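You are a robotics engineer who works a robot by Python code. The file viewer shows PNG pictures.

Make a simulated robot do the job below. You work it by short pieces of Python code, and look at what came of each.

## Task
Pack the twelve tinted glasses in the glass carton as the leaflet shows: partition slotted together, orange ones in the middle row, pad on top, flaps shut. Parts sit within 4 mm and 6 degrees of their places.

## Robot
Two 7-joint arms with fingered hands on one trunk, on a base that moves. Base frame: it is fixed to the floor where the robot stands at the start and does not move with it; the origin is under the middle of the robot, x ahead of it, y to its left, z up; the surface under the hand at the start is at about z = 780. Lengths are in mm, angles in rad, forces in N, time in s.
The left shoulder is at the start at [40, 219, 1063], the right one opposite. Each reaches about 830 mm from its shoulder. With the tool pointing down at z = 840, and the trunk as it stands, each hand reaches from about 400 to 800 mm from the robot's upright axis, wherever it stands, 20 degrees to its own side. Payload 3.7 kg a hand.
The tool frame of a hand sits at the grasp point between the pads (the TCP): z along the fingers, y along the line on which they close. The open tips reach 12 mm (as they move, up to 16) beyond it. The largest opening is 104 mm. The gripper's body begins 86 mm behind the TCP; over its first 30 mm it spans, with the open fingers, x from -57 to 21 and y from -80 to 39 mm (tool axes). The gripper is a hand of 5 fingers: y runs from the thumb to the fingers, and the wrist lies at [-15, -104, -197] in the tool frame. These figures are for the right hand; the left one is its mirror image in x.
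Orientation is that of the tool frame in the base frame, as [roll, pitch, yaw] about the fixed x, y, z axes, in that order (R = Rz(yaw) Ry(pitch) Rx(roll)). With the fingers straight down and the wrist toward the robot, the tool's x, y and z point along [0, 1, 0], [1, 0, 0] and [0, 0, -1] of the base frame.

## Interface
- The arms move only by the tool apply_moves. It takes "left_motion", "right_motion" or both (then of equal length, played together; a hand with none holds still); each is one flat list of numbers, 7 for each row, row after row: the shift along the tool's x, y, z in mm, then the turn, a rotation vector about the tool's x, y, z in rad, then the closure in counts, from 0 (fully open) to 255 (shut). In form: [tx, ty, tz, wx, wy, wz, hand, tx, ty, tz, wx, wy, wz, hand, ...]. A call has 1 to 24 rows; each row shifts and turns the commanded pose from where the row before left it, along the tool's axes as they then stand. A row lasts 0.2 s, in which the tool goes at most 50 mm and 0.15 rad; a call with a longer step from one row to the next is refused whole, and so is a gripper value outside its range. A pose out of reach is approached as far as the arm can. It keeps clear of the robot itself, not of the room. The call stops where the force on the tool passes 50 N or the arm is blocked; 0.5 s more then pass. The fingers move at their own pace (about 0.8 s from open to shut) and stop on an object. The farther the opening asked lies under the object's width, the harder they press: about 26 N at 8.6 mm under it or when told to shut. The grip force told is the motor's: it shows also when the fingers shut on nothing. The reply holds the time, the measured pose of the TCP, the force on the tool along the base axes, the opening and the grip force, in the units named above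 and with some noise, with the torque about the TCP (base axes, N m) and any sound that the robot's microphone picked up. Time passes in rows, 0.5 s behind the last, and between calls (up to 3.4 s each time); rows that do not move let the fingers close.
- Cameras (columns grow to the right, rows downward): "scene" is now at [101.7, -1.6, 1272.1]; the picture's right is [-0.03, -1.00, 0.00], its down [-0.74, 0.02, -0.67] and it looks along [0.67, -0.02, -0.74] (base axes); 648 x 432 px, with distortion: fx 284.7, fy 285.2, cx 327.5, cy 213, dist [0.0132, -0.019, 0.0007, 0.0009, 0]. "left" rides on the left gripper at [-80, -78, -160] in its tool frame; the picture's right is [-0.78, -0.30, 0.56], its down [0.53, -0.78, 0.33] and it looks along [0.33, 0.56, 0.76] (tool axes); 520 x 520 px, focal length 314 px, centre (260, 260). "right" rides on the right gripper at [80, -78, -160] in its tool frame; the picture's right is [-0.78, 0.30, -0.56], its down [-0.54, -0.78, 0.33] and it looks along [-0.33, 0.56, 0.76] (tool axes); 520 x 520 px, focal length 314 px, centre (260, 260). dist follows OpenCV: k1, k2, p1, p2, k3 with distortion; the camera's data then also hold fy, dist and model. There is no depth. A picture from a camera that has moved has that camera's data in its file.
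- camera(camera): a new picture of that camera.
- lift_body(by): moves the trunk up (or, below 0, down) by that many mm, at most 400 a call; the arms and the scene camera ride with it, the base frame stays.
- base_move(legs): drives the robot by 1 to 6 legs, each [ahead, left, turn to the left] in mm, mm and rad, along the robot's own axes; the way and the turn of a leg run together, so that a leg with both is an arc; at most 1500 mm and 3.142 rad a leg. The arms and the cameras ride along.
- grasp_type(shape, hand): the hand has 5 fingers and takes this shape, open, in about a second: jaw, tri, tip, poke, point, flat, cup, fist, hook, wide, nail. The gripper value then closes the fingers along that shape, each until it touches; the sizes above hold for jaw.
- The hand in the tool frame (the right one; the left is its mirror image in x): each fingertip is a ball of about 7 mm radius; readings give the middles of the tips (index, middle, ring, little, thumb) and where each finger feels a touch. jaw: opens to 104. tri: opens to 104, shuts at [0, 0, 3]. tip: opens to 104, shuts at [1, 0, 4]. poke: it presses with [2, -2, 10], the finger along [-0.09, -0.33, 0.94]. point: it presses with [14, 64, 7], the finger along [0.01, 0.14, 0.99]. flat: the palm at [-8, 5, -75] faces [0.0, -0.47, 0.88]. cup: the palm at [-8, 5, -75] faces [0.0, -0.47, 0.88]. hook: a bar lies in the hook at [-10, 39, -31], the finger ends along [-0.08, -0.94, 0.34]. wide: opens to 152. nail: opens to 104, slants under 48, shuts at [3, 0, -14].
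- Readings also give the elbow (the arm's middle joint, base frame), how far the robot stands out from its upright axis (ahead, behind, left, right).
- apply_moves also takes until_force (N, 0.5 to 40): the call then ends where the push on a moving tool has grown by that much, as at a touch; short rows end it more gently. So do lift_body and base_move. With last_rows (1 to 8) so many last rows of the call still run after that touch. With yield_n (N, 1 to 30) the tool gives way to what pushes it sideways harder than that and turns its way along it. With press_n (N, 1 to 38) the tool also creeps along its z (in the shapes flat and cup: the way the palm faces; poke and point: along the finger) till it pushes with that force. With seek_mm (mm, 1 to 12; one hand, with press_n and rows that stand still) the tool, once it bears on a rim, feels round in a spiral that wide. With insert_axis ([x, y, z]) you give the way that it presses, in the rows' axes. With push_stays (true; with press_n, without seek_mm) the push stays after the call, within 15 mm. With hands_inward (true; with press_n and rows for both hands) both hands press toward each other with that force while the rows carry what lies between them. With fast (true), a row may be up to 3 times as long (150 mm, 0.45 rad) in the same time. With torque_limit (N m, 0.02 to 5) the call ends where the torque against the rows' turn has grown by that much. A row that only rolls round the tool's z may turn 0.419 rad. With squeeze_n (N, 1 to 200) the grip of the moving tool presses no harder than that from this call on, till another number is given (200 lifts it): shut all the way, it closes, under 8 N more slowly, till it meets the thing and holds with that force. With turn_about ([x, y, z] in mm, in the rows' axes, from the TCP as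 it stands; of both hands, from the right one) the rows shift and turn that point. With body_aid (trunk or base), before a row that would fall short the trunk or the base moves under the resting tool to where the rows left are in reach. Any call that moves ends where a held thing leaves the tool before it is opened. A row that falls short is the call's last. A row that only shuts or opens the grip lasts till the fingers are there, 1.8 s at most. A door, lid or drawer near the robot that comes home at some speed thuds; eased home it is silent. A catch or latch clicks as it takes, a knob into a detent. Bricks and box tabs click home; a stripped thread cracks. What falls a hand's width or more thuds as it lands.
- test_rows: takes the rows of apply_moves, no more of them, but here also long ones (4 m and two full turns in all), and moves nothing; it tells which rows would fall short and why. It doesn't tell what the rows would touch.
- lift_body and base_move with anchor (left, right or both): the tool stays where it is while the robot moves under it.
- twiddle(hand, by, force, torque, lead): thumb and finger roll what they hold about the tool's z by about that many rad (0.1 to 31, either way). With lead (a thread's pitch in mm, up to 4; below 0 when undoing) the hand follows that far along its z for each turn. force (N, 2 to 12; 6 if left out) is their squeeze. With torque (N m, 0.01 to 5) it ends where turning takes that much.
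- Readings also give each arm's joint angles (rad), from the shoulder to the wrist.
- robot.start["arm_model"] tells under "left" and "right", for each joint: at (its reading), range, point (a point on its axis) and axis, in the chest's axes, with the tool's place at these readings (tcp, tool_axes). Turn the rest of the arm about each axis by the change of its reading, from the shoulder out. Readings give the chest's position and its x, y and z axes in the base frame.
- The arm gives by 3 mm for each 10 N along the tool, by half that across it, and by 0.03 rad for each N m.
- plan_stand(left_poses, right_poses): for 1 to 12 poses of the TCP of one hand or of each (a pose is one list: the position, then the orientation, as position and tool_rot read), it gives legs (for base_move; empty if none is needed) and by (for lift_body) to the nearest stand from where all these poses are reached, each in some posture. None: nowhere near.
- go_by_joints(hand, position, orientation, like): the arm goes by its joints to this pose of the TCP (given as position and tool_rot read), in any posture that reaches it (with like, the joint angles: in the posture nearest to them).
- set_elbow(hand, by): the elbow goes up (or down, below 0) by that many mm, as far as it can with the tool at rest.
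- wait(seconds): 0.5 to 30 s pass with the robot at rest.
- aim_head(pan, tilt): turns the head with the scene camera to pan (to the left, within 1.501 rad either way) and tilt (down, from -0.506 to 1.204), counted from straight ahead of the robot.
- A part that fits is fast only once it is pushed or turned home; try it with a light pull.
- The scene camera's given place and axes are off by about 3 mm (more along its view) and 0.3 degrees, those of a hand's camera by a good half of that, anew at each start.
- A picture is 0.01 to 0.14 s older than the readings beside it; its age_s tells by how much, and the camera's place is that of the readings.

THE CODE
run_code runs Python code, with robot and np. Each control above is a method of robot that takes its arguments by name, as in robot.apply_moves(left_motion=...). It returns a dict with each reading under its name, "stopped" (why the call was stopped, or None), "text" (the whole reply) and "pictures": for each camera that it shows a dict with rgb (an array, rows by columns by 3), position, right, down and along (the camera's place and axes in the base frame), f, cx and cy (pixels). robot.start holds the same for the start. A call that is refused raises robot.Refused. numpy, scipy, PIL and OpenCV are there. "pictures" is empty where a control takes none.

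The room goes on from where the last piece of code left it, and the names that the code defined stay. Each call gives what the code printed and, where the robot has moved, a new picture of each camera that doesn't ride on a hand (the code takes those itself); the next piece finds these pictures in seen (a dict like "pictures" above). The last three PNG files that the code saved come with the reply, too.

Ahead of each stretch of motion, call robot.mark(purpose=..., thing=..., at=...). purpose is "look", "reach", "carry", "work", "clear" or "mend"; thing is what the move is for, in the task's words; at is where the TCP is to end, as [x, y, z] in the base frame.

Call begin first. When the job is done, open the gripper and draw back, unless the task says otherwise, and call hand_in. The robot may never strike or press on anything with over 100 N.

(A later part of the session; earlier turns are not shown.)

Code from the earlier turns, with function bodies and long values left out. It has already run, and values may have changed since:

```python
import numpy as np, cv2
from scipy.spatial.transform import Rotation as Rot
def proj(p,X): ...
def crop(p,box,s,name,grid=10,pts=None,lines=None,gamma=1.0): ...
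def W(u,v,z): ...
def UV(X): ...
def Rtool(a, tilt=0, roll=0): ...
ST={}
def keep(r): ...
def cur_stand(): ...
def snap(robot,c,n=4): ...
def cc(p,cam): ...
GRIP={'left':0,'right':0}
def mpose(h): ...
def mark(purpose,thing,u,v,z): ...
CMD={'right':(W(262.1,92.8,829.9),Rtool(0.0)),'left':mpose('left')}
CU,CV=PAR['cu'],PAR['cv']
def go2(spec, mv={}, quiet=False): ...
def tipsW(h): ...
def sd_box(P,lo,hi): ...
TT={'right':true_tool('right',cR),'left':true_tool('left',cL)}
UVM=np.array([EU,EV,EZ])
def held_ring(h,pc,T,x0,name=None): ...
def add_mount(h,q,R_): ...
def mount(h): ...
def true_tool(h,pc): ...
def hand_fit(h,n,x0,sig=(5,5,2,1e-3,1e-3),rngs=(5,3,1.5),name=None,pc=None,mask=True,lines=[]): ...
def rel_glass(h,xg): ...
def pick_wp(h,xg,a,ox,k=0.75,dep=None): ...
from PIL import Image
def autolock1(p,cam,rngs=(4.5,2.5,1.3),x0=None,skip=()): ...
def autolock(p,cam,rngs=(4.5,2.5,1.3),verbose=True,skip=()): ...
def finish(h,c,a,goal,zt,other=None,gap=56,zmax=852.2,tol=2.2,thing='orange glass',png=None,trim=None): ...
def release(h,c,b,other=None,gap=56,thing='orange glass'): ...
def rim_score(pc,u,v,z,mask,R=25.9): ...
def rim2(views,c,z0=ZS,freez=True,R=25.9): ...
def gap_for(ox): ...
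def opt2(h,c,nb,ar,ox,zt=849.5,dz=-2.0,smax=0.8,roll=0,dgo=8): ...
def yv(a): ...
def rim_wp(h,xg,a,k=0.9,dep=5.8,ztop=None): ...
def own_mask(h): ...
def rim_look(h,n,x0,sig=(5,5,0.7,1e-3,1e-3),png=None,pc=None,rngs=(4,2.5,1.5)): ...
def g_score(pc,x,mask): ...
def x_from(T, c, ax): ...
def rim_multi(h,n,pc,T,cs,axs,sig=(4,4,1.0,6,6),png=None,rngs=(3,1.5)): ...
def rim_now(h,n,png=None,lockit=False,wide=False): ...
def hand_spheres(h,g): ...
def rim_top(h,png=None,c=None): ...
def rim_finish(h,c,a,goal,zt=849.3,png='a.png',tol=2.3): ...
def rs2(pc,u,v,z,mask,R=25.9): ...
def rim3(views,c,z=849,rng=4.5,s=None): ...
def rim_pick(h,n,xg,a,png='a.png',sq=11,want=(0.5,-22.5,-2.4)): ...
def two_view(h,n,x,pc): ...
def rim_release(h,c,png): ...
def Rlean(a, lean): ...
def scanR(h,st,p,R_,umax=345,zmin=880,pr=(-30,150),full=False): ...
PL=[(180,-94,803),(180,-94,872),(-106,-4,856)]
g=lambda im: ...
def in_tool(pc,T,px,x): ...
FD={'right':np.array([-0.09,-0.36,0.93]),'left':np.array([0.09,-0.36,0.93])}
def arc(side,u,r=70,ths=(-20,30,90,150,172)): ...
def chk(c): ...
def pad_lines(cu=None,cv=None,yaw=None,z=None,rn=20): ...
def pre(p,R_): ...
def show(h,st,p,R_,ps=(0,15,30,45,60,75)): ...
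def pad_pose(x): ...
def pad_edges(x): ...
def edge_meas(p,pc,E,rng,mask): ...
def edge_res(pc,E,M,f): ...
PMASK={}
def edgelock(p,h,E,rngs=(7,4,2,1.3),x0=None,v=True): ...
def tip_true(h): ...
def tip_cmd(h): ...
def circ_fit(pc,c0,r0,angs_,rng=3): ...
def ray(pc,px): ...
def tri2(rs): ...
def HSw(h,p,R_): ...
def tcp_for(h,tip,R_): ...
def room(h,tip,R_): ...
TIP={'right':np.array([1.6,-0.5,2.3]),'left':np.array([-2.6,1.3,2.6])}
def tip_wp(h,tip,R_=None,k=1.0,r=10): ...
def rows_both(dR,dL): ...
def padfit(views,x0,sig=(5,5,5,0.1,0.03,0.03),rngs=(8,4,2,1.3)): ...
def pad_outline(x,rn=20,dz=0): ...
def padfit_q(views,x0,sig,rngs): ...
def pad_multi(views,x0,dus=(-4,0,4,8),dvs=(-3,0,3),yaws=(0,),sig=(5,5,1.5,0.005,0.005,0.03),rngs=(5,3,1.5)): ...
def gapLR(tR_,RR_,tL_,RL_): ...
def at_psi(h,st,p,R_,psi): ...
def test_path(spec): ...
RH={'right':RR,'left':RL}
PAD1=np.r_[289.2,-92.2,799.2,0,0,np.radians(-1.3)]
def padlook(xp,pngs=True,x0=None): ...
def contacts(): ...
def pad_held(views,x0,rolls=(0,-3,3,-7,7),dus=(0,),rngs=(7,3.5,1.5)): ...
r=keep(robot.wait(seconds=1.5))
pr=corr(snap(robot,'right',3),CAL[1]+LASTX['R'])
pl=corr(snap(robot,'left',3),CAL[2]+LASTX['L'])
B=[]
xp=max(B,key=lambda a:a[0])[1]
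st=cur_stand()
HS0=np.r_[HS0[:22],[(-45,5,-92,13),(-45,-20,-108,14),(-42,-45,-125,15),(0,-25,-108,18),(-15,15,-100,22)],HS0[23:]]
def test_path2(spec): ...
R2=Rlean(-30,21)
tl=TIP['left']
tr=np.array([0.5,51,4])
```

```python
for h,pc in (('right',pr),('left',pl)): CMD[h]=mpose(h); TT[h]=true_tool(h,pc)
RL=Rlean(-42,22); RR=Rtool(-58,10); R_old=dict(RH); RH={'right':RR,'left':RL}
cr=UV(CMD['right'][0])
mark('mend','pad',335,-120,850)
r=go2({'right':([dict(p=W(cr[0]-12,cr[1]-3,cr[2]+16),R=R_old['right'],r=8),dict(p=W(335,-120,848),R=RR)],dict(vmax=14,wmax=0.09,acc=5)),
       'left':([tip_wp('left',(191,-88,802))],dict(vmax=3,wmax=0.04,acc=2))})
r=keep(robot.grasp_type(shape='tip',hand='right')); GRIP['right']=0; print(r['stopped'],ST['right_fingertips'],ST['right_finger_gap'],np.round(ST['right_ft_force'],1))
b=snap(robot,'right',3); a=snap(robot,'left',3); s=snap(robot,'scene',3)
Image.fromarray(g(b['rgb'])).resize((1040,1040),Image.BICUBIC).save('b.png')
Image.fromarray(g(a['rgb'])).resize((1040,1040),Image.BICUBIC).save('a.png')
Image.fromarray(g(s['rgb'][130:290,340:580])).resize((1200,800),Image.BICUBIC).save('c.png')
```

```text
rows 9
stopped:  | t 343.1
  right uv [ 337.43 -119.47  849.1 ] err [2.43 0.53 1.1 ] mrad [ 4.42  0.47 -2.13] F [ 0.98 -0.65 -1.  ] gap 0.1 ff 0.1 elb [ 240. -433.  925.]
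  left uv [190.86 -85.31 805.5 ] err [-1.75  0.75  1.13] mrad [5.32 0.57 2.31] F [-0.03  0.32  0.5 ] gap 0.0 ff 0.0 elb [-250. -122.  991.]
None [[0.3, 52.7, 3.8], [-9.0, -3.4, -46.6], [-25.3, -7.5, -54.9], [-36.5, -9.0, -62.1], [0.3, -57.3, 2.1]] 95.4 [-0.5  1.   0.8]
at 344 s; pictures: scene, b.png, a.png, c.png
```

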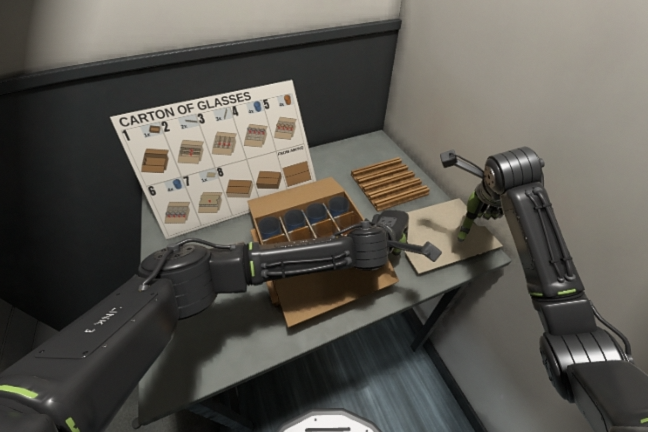

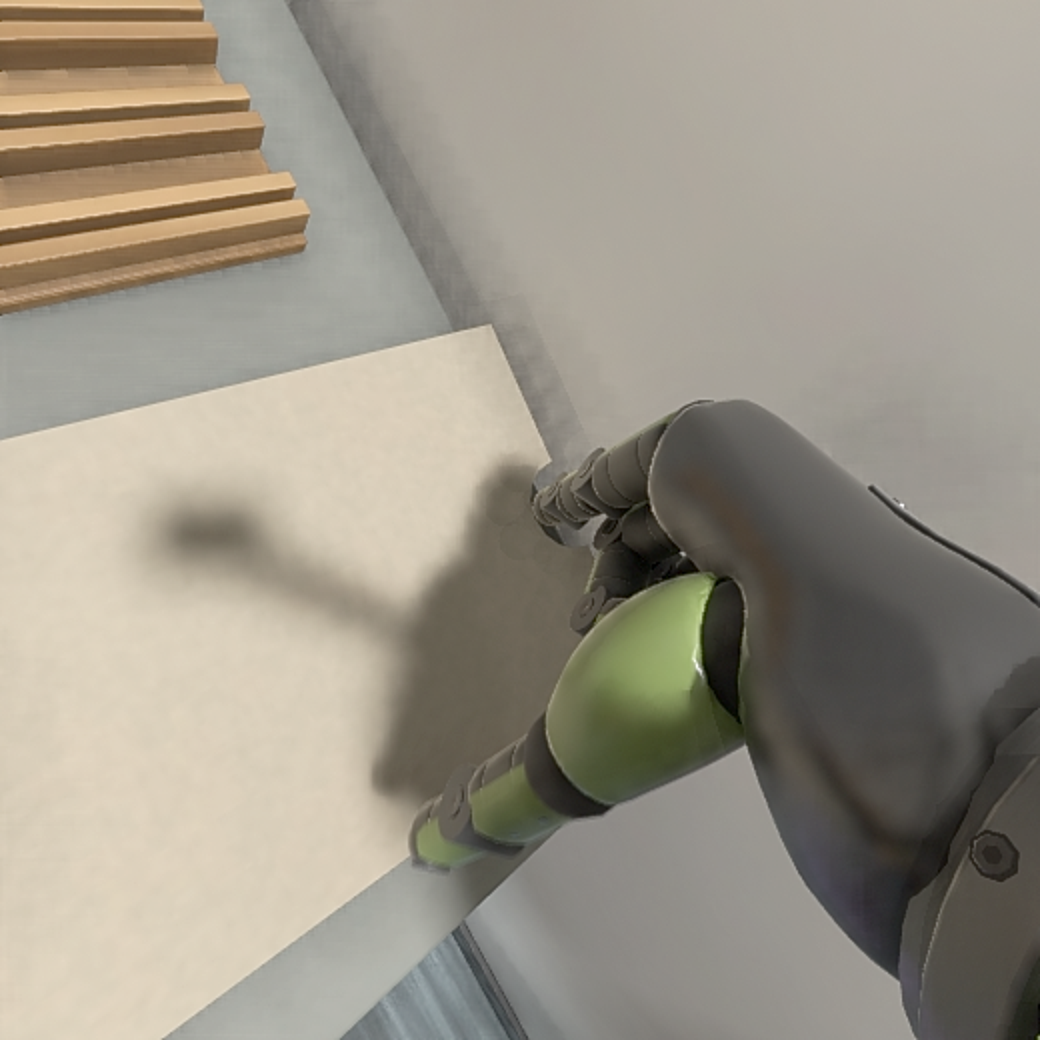

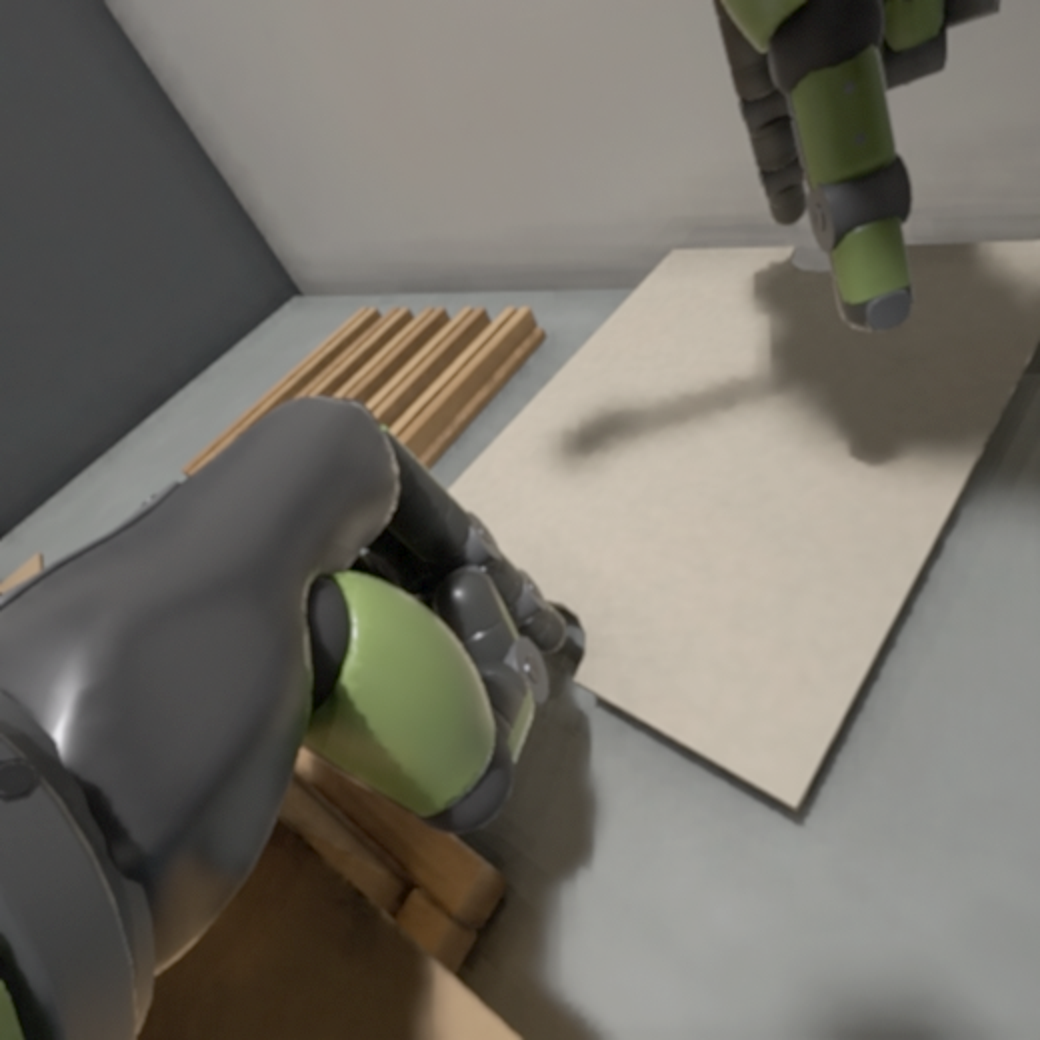

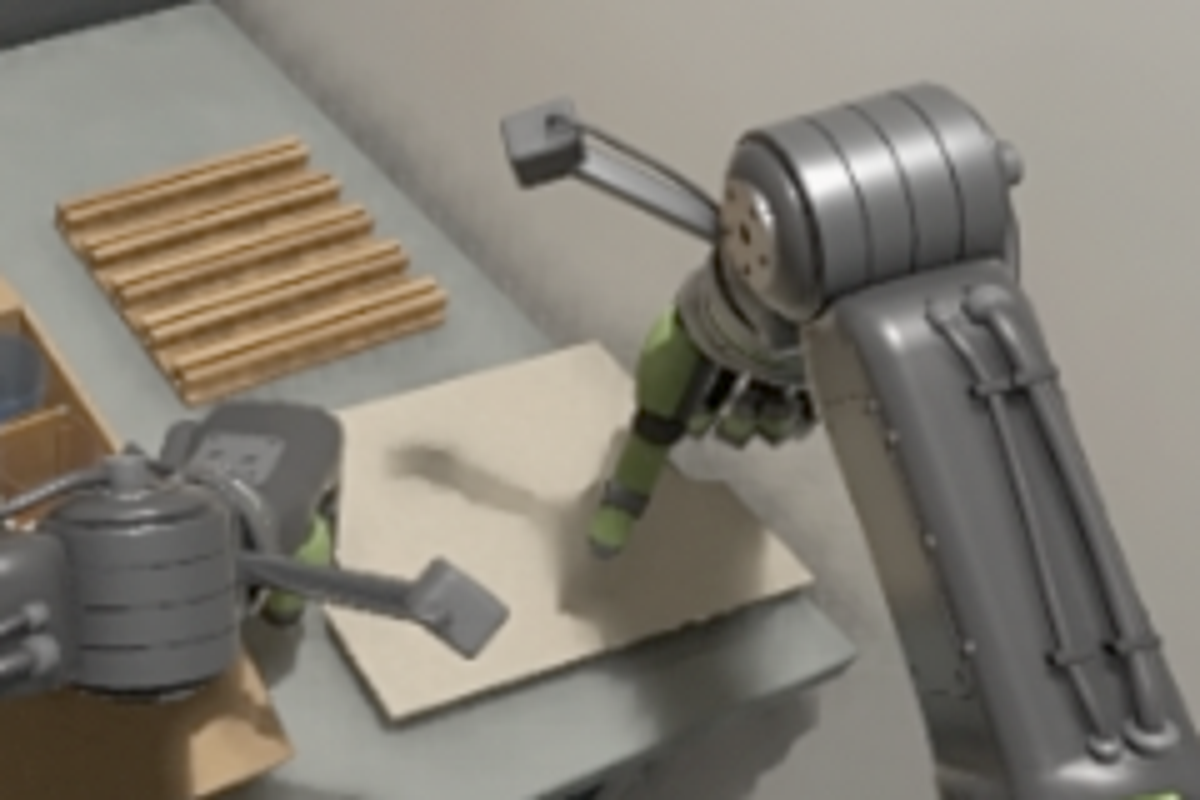

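```python
pr=cc(b,'R'); T=true_tool('right',pr)
crop(pr,(250,205,340,285),12,'b.png',lines=[],gamma=0.6,grid=10)
for x_ in (9,11,13):
    print(x_,'poke DIP',in_tool(pr,T,(256.3,295.8),x_+1.5),'PIP',in_tool(pr,T,(280,267.3),x_+3.5),'| open DIP',in_tool(pr,T,(274,249.3),x_),'PIP',in_tool(pr,T,(294,234.8),x_+2.5))
print(proj(pr,[T[0]+T[1]@np.array([0.3,58,3.8]),T[0]+T[1]@np.array([0.3,52.7,3.8])]))
r=keep(robot.wait(seconds=0.5)) if False else None
```

```text
9 poke DIP [ 10.5    4.27 -14.58] PIP [ 12.5   15.62 -34.92] | open DIP [  9.    41.55 -13.01] PIP [ 11.5   39.5  -37.03]
11 poke DIP [ 12.5    1.86 -18.76] PIP [ 14.5   12.8  -38.63] | open DIP [ 11.    38.14 -17.15] PIP [ 13.5   36.02 -40.63]
13 poke DIP [ 14.5   -0.55 -22.95] PIP [ 16.5    9.98 -42.34] | open DIP [ 13.    34.73 -21.29] PIP [ 15.5   32.55 -44.22]
[[275.58 247.01]
 [273.62 252.56]]
at 344 s; pictures: b.png
```

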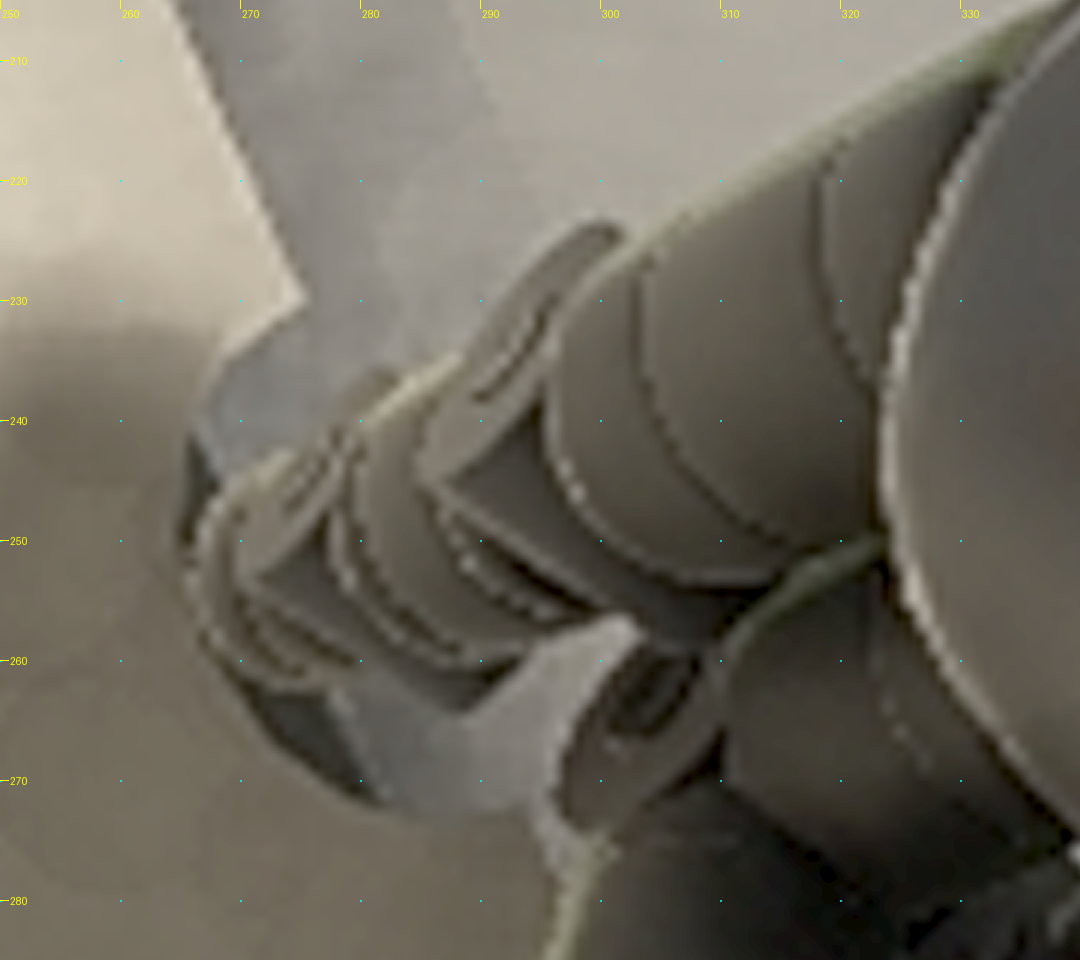

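```python
import inspect
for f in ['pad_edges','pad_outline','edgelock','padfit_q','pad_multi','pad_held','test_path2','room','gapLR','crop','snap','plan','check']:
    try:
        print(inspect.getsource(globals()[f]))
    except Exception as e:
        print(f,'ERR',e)
from PIL import Image
for h,fn in (('right','a.png'),('left','b.png'),('scene','c.png')):
    pc=snap(robot,h,4)
    im=np.clip((pc['rgb'].astype(float)/255)**0.7*255,0,255).astype(np.uint8)
    Image.fromarray(im).resize((im.shape[1]*2,im.shape[0]*2),Image.LANCZOS).save(fn)
print({k:v for k,v in ST.items() if k!='text'})
```

```text
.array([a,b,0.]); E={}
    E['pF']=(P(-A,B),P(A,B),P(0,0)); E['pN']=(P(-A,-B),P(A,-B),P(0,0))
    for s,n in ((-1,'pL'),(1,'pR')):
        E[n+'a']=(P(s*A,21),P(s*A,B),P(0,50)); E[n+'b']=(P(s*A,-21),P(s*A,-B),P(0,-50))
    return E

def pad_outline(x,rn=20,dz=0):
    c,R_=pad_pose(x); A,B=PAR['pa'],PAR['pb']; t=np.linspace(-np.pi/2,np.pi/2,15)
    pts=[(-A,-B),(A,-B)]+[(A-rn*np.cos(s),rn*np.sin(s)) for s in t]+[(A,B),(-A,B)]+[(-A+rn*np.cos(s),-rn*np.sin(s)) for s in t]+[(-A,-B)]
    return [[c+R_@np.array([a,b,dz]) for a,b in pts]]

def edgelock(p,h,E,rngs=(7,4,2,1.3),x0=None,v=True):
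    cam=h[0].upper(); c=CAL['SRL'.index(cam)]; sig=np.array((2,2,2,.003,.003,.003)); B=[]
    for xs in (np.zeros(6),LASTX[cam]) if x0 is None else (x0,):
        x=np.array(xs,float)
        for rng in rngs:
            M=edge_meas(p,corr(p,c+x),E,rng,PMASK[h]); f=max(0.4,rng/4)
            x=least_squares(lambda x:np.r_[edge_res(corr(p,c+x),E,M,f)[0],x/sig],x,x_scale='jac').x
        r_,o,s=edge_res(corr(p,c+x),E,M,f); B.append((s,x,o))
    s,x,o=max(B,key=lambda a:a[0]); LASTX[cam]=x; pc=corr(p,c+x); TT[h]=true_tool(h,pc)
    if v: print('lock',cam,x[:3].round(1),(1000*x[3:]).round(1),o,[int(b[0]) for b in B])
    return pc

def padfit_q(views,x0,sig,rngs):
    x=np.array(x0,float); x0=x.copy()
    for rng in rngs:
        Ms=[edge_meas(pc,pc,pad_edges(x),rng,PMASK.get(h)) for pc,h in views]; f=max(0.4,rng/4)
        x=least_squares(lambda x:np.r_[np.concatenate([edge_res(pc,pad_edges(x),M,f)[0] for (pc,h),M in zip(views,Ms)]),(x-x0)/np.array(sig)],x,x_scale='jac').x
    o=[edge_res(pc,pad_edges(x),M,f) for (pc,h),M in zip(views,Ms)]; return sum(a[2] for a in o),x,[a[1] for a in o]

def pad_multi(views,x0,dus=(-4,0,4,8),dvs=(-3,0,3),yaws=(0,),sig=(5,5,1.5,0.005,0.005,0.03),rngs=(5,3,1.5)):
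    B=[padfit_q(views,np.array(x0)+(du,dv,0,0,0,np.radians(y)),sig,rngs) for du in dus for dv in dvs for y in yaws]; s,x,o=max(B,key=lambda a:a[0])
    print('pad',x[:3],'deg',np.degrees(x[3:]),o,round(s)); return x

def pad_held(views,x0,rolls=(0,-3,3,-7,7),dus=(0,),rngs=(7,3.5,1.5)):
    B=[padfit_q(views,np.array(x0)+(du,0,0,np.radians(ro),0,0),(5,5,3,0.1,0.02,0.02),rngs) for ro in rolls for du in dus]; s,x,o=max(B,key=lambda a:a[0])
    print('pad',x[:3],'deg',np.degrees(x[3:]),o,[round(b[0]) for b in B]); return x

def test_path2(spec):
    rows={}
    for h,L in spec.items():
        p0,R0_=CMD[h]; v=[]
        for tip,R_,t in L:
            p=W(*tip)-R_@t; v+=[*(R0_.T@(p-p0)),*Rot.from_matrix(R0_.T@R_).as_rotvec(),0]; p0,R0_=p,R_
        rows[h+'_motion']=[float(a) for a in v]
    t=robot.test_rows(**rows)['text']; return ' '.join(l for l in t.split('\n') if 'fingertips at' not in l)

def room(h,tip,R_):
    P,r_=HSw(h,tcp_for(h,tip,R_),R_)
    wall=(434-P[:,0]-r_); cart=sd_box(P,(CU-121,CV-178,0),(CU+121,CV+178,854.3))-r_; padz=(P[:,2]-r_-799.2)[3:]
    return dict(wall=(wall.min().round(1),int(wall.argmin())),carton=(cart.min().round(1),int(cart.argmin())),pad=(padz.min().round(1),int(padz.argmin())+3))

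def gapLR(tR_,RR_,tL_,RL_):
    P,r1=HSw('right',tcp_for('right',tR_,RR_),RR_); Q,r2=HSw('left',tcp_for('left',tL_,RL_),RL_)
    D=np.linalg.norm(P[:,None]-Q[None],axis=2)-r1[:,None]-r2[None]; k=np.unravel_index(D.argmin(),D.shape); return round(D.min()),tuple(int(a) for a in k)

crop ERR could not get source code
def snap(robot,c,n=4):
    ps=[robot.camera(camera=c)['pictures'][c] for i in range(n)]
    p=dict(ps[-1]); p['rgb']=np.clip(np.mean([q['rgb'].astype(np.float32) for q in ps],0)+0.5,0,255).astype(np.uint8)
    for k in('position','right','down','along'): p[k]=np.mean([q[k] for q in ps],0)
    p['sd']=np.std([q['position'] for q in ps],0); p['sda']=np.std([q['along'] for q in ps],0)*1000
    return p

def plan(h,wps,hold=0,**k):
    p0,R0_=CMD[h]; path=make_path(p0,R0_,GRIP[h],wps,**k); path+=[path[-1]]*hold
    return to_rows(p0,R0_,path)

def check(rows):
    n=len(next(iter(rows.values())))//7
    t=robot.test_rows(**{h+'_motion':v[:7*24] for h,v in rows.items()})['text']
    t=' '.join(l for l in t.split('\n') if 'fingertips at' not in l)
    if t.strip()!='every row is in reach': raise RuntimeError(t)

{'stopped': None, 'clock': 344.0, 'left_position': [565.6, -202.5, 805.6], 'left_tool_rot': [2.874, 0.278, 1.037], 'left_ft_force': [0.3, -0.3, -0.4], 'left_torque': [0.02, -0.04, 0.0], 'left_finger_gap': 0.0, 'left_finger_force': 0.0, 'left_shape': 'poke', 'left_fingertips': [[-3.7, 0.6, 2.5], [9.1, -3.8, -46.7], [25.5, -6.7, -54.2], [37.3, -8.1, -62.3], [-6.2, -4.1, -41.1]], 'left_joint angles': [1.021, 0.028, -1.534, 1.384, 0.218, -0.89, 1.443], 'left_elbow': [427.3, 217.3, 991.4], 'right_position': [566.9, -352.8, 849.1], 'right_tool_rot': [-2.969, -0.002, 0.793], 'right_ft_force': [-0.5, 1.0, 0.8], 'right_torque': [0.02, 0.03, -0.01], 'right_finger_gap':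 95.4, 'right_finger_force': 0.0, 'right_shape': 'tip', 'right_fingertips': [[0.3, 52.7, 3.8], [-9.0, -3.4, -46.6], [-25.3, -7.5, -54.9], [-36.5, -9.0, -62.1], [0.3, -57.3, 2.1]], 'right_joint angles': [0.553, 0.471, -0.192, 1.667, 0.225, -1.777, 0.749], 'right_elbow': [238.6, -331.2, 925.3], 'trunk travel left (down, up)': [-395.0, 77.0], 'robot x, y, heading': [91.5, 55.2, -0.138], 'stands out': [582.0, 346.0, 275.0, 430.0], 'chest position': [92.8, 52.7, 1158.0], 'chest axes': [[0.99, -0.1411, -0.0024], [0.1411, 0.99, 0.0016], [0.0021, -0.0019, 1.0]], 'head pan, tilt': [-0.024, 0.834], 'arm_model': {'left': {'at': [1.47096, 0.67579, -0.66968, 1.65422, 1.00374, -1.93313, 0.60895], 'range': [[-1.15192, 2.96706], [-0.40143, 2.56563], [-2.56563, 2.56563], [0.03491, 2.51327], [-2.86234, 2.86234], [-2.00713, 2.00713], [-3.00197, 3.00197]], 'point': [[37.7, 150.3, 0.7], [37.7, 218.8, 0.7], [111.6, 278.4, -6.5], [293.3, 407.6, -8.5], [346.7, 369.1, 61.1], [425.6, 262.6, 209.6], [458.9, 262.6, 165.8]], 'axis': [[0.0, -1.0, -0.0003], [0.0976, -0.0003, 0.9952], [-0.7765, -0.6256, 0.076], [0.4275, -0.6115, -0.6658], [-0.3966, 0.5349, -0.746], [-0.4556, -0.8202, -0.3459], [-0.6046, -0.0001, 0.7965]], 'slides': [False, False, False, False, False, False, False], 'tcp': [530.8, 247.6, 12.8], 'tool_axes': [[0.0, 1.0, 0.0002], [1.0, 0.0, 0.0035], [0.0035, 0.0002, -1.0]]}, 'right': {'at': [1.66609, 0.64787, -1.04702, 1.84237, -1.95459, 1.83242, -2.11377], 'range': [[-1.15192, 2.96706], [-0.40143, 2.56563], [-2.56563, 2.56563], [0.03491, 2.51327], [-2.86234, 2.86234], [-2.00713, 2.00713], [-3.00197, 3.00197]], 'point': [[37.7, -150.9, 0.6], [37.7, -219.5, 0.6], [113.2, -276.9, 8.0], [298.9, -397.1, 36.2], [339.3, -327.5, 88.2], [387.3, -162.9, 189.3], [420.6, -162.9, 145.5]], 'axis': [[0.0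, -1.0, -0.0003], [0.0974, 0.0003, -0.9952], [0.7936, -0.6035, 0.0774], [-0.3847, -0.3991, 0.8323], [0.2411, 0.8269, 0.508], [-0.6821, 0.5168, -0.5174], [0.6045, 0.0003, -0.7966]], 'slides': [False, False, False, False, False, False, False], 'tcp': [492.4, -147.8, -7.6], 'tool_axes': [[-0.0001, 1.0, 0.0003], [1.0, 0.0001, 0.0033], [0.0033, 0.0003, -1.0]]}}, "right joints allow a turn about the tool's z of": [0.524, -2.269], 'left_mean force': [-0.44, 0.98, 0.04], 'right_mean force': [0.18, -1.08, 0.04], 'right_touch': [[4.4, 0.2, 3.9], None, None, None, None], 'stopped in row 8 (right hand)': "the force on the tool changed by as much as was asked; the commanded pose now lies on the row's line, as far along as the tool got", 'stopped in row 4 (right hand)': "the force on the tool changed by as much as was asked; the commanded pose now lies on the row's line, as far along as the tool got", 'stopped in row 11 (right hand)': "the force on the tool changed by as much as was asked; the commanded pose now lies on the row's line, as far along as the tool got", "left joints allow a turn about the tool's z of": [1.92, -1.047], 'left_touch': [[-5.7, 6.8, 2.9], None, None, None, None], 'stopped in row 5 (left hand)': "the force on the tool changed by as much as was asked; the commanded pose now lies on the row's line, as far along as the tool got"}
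at 348 s; pictures: a.png, b.png, c.png
```

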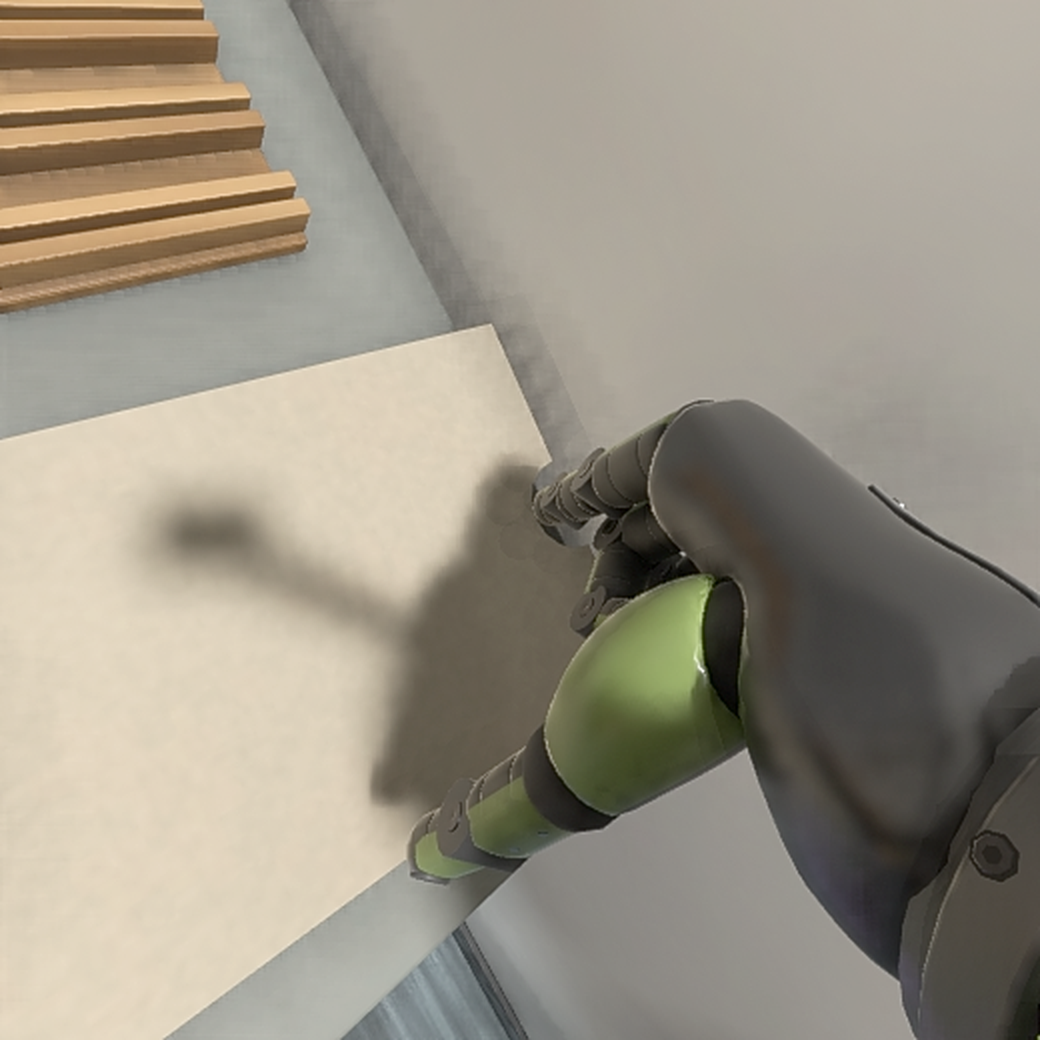

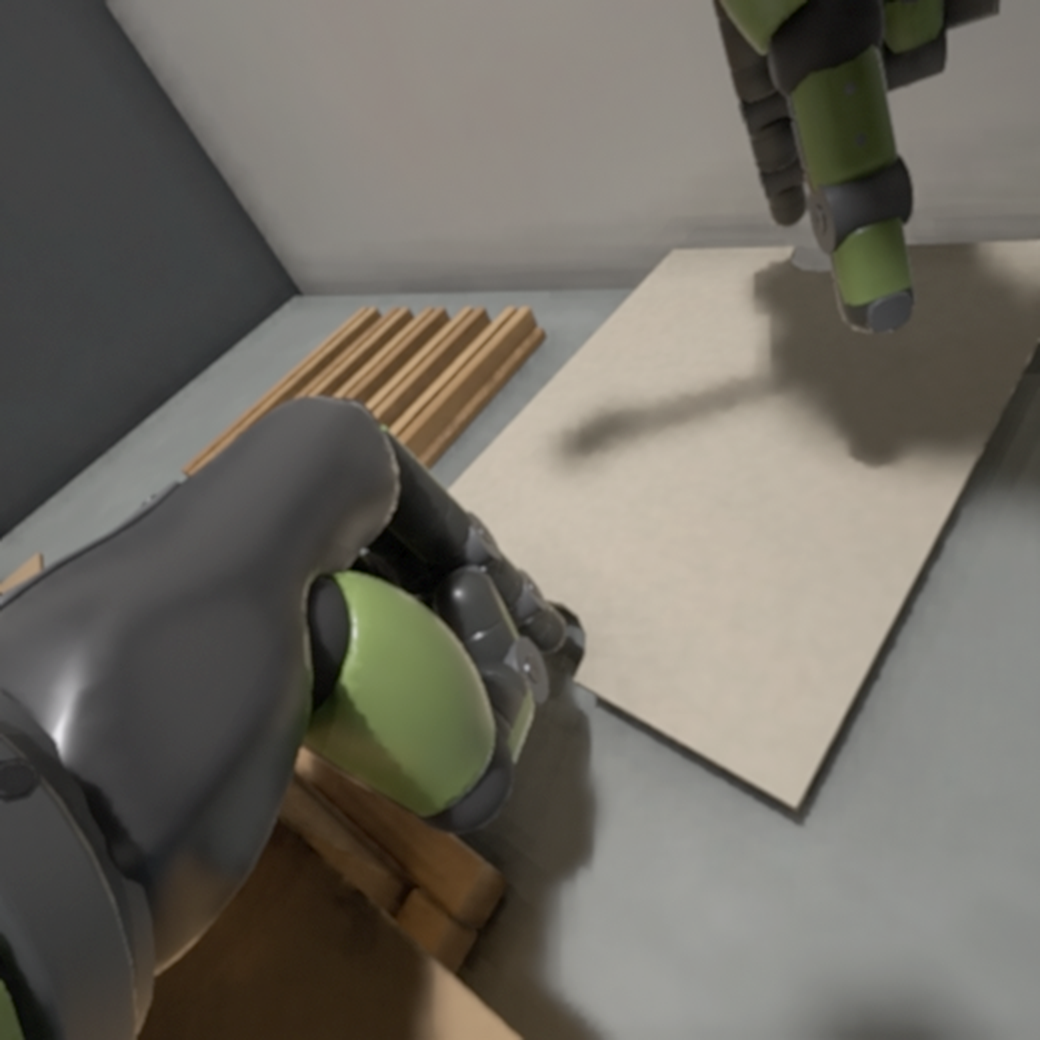

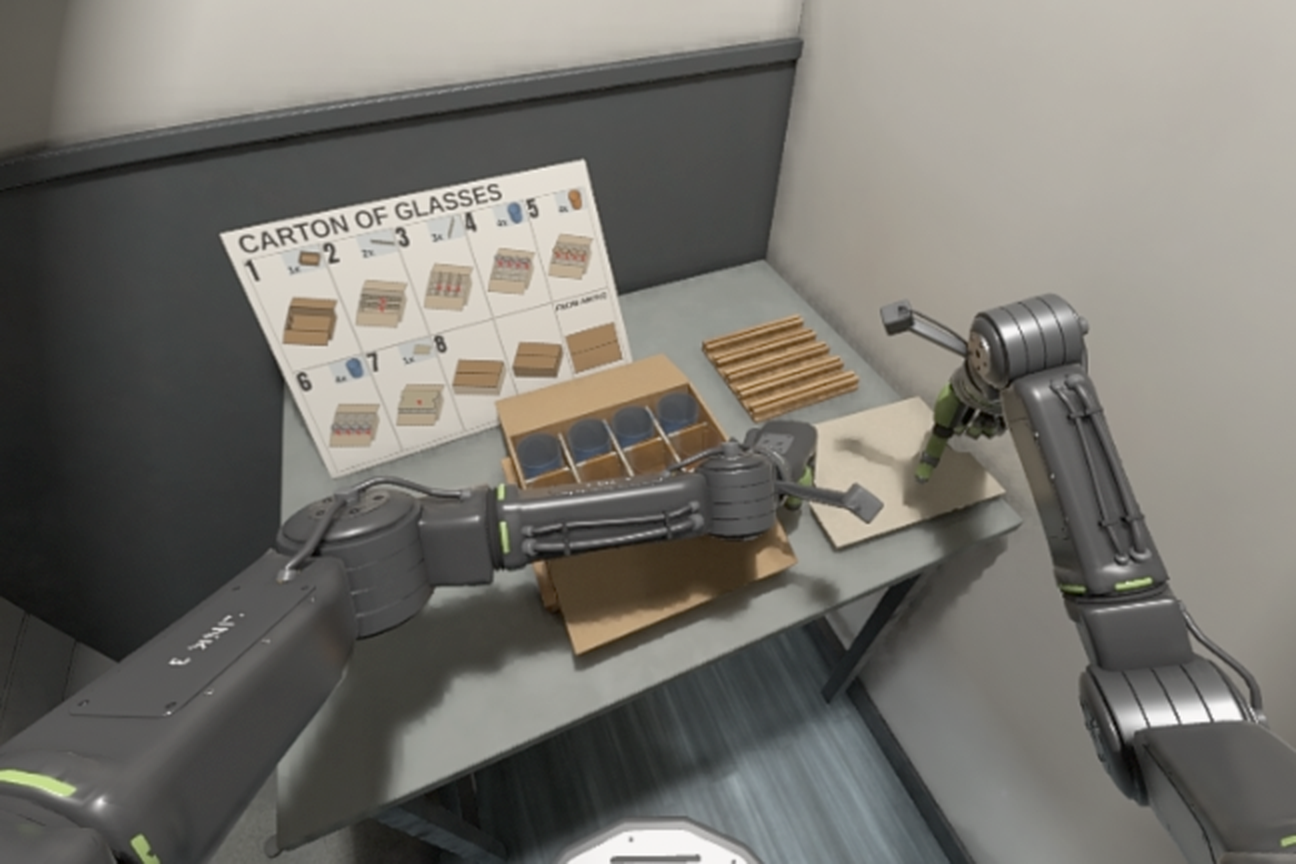

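```python
print('HS0',HS0); print('FD',FD)
xp=np.array([297.3,-91.3,799.2,0,0,np.radians(-3.9)])
pl=edgelock(snap(robot,'left',6),'left',pad_edges(xp),rngs=(5,3,1.5))
print(tip_true('left'),tip_cmd('left'))
L=pad_outline(xp)+[[W(u,-110,796),W(u,-60,796)] for u in (190,195,200)]
crop(pl,(250,280,330,370),11,'a.png',lines=[],gamma=0.5,grid=10)
crop(pl,(250,280,330,370),11,'b.png',lines=L,gamma=0.5,grid=10)
```

```text
HS0 [[   2.6    0.3    3.     7. ]
 [   3.5    6.   -11.     8.5]
 [   4.5   11.   -23.     8.5]
 [   5.5   16.   -35.    10. ]
 [   7.    24.   -55.    10. ]
 [   8.    33.   -75.    11. ]
 [  -9.    34.   -32.     9. ]
 [  -9.     8.   -29.     8. ]
 [  -8.4   -3.7  -41.     7. ]
 [ -27.    30.   -38.     9. ]
 [ -26.     5.   -38.     8. ]
 [ -25.    -7.   -51.     7. ]
 [ -47.    22.   -43.     9. ]
 [ -42.     2.   -43.     8. ]
 [ -39.    -8.5  -54.     7. ]
 [ -12.    33.   -78.    11. ]
 [ -30.    29.   -78.    11. ]
 [ -48.    22.   -78.    11. ]
 [  10.     0.   -39.     8. ]
 [  13.   -20.   -33.    10. ]
 [  10.   -43.   -62.    12. ]
 [   3.   -38.   -90.    20. ]
 [ -45.     5.   -92.    13. ]
 [ -45.   -20.  -108.    14. ]
 [ -42.   -45.  -125.    15. ]
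 [   0.   -25.  -108.    18. ]
 [ -15.    15.  -100.    22. ]
 [ -15.   -45.  -135.    38. ]
 [ -15.  -104.  -197.    55. ]
 [  80.   -78.  -160.    26. ]]
FD {'right': array([-0.09, -0.36,  0.93]), 'left': array([ 0.09, -0.36,  0.93])}
(p, box, s, name, grid=10, pts=None, lines=None, gamma=1.0)
lock L [-3.   3.8 -1.3] [-1.2  3.  -4.7] {'pF': (0.1, 39), 'pN': (0.0, 44), 'pLb': (-0.0, 28), 'pRa': (-0.1, 13), 'pRb': (-0.0, 5)} [34, 43]
[190.13 -87.17 802.51] [196.18 -86.83 803.  ]
at 350 s; pictures: a.png, b.png
```

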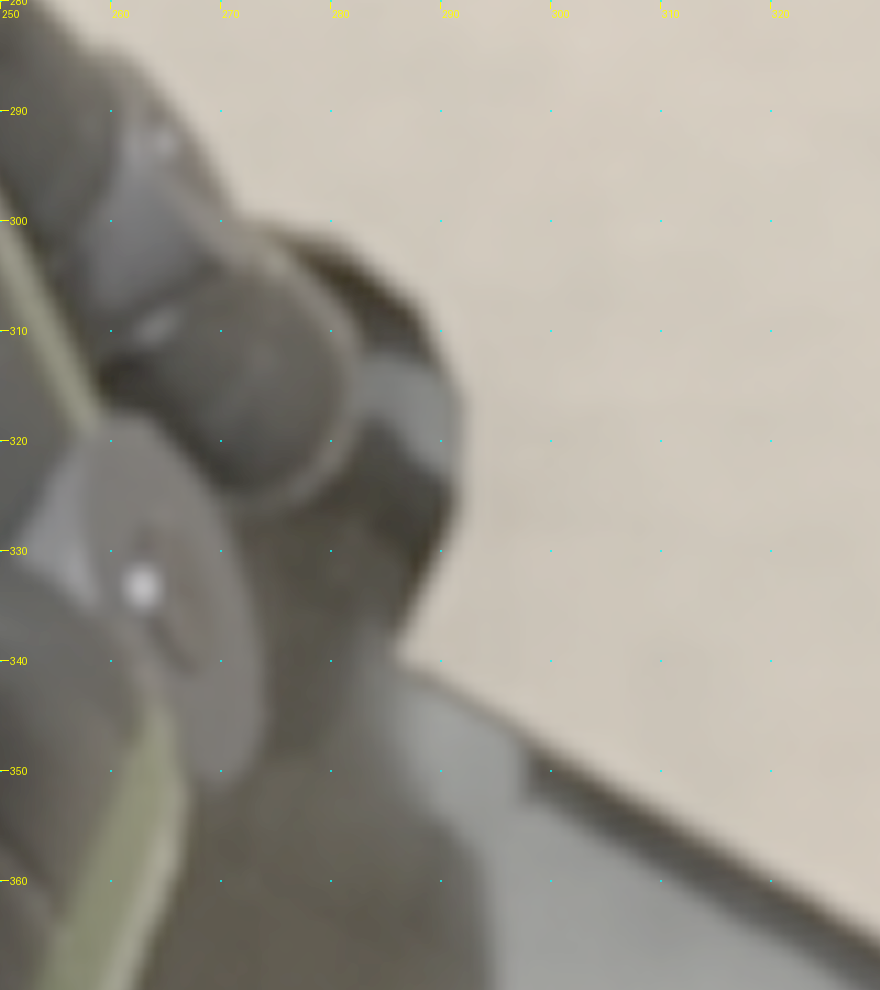

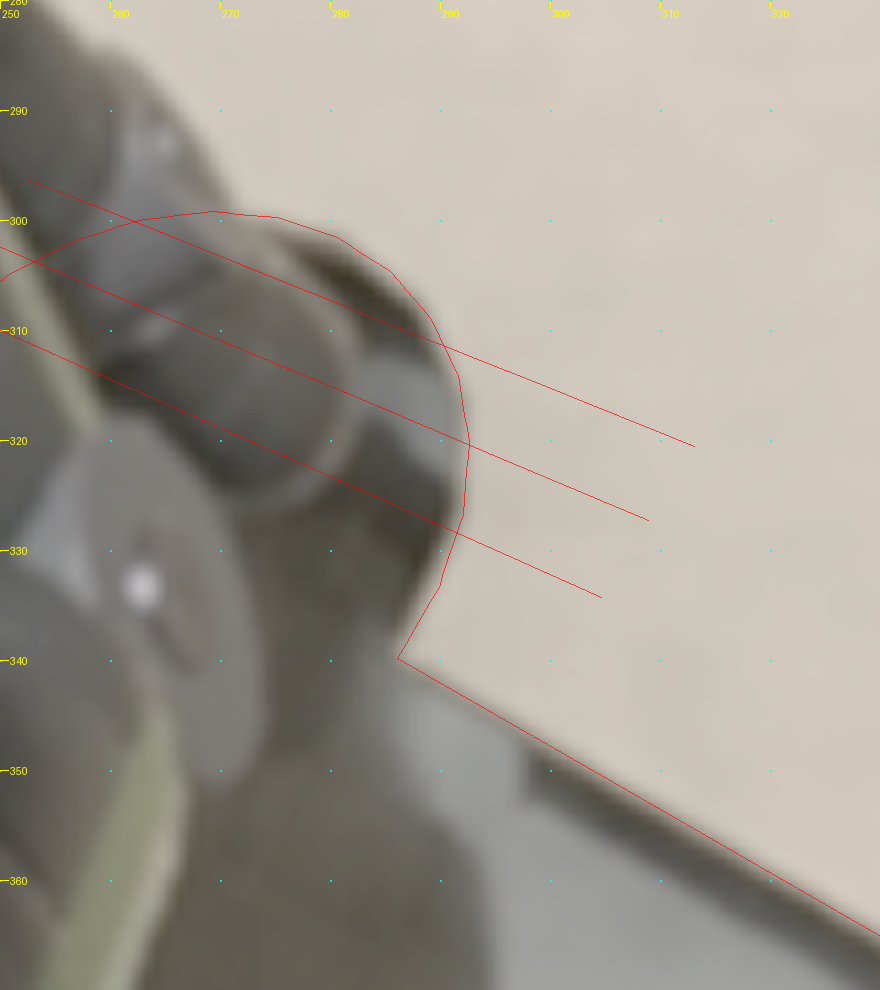

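```python
RR=Rtool(-58,12.4); RL=Rlean(-42,22)
tR=np.array([0.3,41.5,3.5]); tL=np.array([-0.3,-35,2.5])
print(UVM@RR); print(UVM@RL)
print('stop R',UVM@RR@(np.array([0.3,-42.5,2.5])-tR),'stop L',UVM@RL@(np.array([-0.3,34,3.8])-tL))
spec={'right':[((401,-98,830),RR,tR),((401,-98,790),RR,tR),((388,-94,790),RR,tR),((388,-94,880),RR,tR),((250,-50,885),RR,tR),((CU+102,CV,880),RR,tR),((CU+102,CV,842),RR,tR)],
      'left':[((184,-88,830),RL,tL),((184,-88,790),RL,tL),((184,-90,790),RL,tL),((184,-90,880),RL,tL),((46,-50,885),RL,tL),((CU-102,CV,880),RL,tL),((CU-102,CV,842),RL,tL)]}
print(test_path2(spec))
def HSx(h,gap):
    S=HS0.copy(); y=gap/2+7
    S[0]=(0.3,y,3.5,7); S[1]=(1,y+2,-12,8.5); S[2]=(2,y+3,-24,8.5); S[3]=(3,y+3,-37,10); S[4]=(6,(y+3+33)/2,-57,10)
    S[18]=(0.3,-y,2.5,8); S[19]=(2,-y+1,-25,11); S[20]=(5,-(y+38)/2,-58,13)
    if h=='left': S[:,0]*=-1
    return S
def room2(h,tip,R_,t,gap,padz=799.2):
    S=HSx(h,gap); p=W(*tip)-R_@t; P=np.array([UV(p+R_@s[:3]) for s in S]); r_=S[:,3]
    wall=434-P[:,0]-r_; cart=sd_box(P,(CU-121,CV-178,0),(CU+121,CV+178,854.3))-r_; z=P[:,2]-r_-padz; z[[0,1,2,18,19]]=99
    return dict(wall=(wall.min().round(1),int(wall.argmin())),carton=(cart.min().round(1),int(cart.argmin())),pad=(z.min().round(1),int(z.argmin())))
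print(room2('right',(401,-98,790),RR,tR,70)); print(room2('left',(184,-88,790),RL,tL,55))
```

```text
[[-0.53  0.83 -0.18]
 [ 0.85  0.52 -0.11]
 [ 0.   -0.21 -0.98]]
[[-0.69  0.62  0.37]
 [ 0.67  0.74  0.  ]
 [-0.28  0.25 -0.93]]
stop R [-69.39 -43.36  19.01] stop L [43.3  51.28 16.09]
every row is in reach
{'wall': (np.float64(-2.3), 17), 'carton': (np.float64(185.0), 29), 'pad': (np.float64(18.1), 6)}
{'wall': (np.float64(199.5), 0), 'carton': (np.float64(15.6), 23), 'pad': (np.float64(20.2), 7)}
at 352 s; pictures: scene
```

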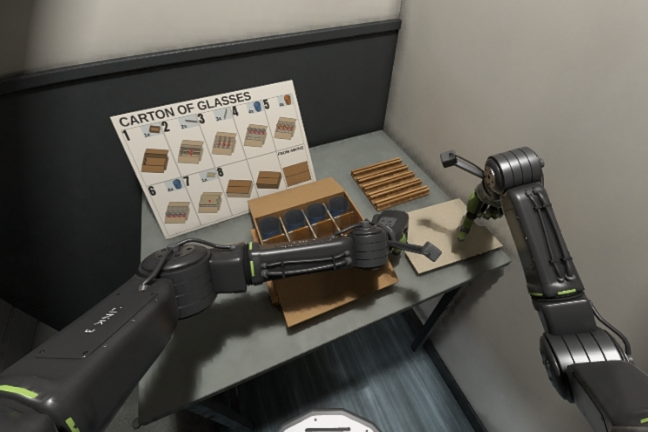

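```python
print(type(PMASK['right']),np.shape(PMASK['right']))
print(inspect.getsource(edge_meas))
import cv2
PM0={k:np.array(v).copy() for k,v in PMASK.items()}
print(PM0['right'] if np.size(PM0['right'])<100 else PM0['right'].dtype)
```

```text
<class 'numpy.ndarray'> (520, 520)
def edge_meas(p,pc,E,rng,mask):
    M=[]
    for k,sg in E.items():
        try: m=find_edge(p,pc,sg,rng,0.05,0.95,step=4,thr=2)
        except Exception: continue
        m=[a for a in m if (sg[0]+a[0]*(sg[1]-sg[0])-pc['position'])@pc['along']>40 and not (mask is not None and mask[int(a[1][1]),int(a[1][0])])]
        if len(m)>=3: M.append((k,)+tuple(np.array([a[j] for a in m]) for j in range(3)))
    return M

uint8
at 352 s; pictures: none, as the robot has not moved
```

```python
m=np.zeros((520,520),np.uint8)
cv2.fillPoly(m,[np.array([(520,295),(435,238),(370,195),(335,195),(290,215),(255,235),(255,275),(275,320),(262,360),(220,385),(195,415),(200,448),(260,442),(310,420),(370,385),(400,460),(450,520),(520,520)],np.int32)],1)
PMASK['right']=m
TIP['right']=np.array([0.3,52.7,3.5])
pr=edgelock(snap(robot,'right',6),'right',pad_edges(xp),rngs=(7,4,2,1.3))
print('tip true',tip_true('right'),'cmd',tip_cmd('right'), 'TCP true',UV(TT['right'][0]),'cmd',UV(CMD['right'][0]),'meas',UV(mpose('right')[0]))
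T=TT['right']
def cir(pc,X,r=7): return [X+r*(np.cos(t)*np.array(pc['right'])+np.sin(t)*np.array(pc['down'])) for t in np.linspace(0,6.3,24)]
Ls=pad_outline(xp)+[cir(pr,T[0]+T[1]@np.array(f)) for f in (ST['right_fingertips'][0],ST['right_fingertips'][4])]
crop(pr,(170,150,400,470),3,'a.png',lines=Ls,gamma=0.6,grid=20)
Ls=pad_outline(xp)+[cir(pl,T[0]+T[1]@np.array(f)) for f in (ST['right_fingertips'][0],ST['right_fingertips'][4])]
crop(pl,(330,0,500,180),6,'b.png',lines=Ls,gamma=0.6,grid=20)
```

```text
lock R [-2.3  2.5 -1. ] [-0.9 -1.7 -1.9] {'pF': (-0.0, 47), 'pN': (0.0, 20), 'pRa': (0.0, 15)} [30, 30]
tip true [376.04 -93.06 834.88] cmd [378.34 -92.57 835.4 ] TCP true [ 332.74 -120.56  847.47] cmd [ 335. -120.  848.] meas [ 337.38 -119.26  849.1 ]
at 354 s; pictures: a.png, b.png
```

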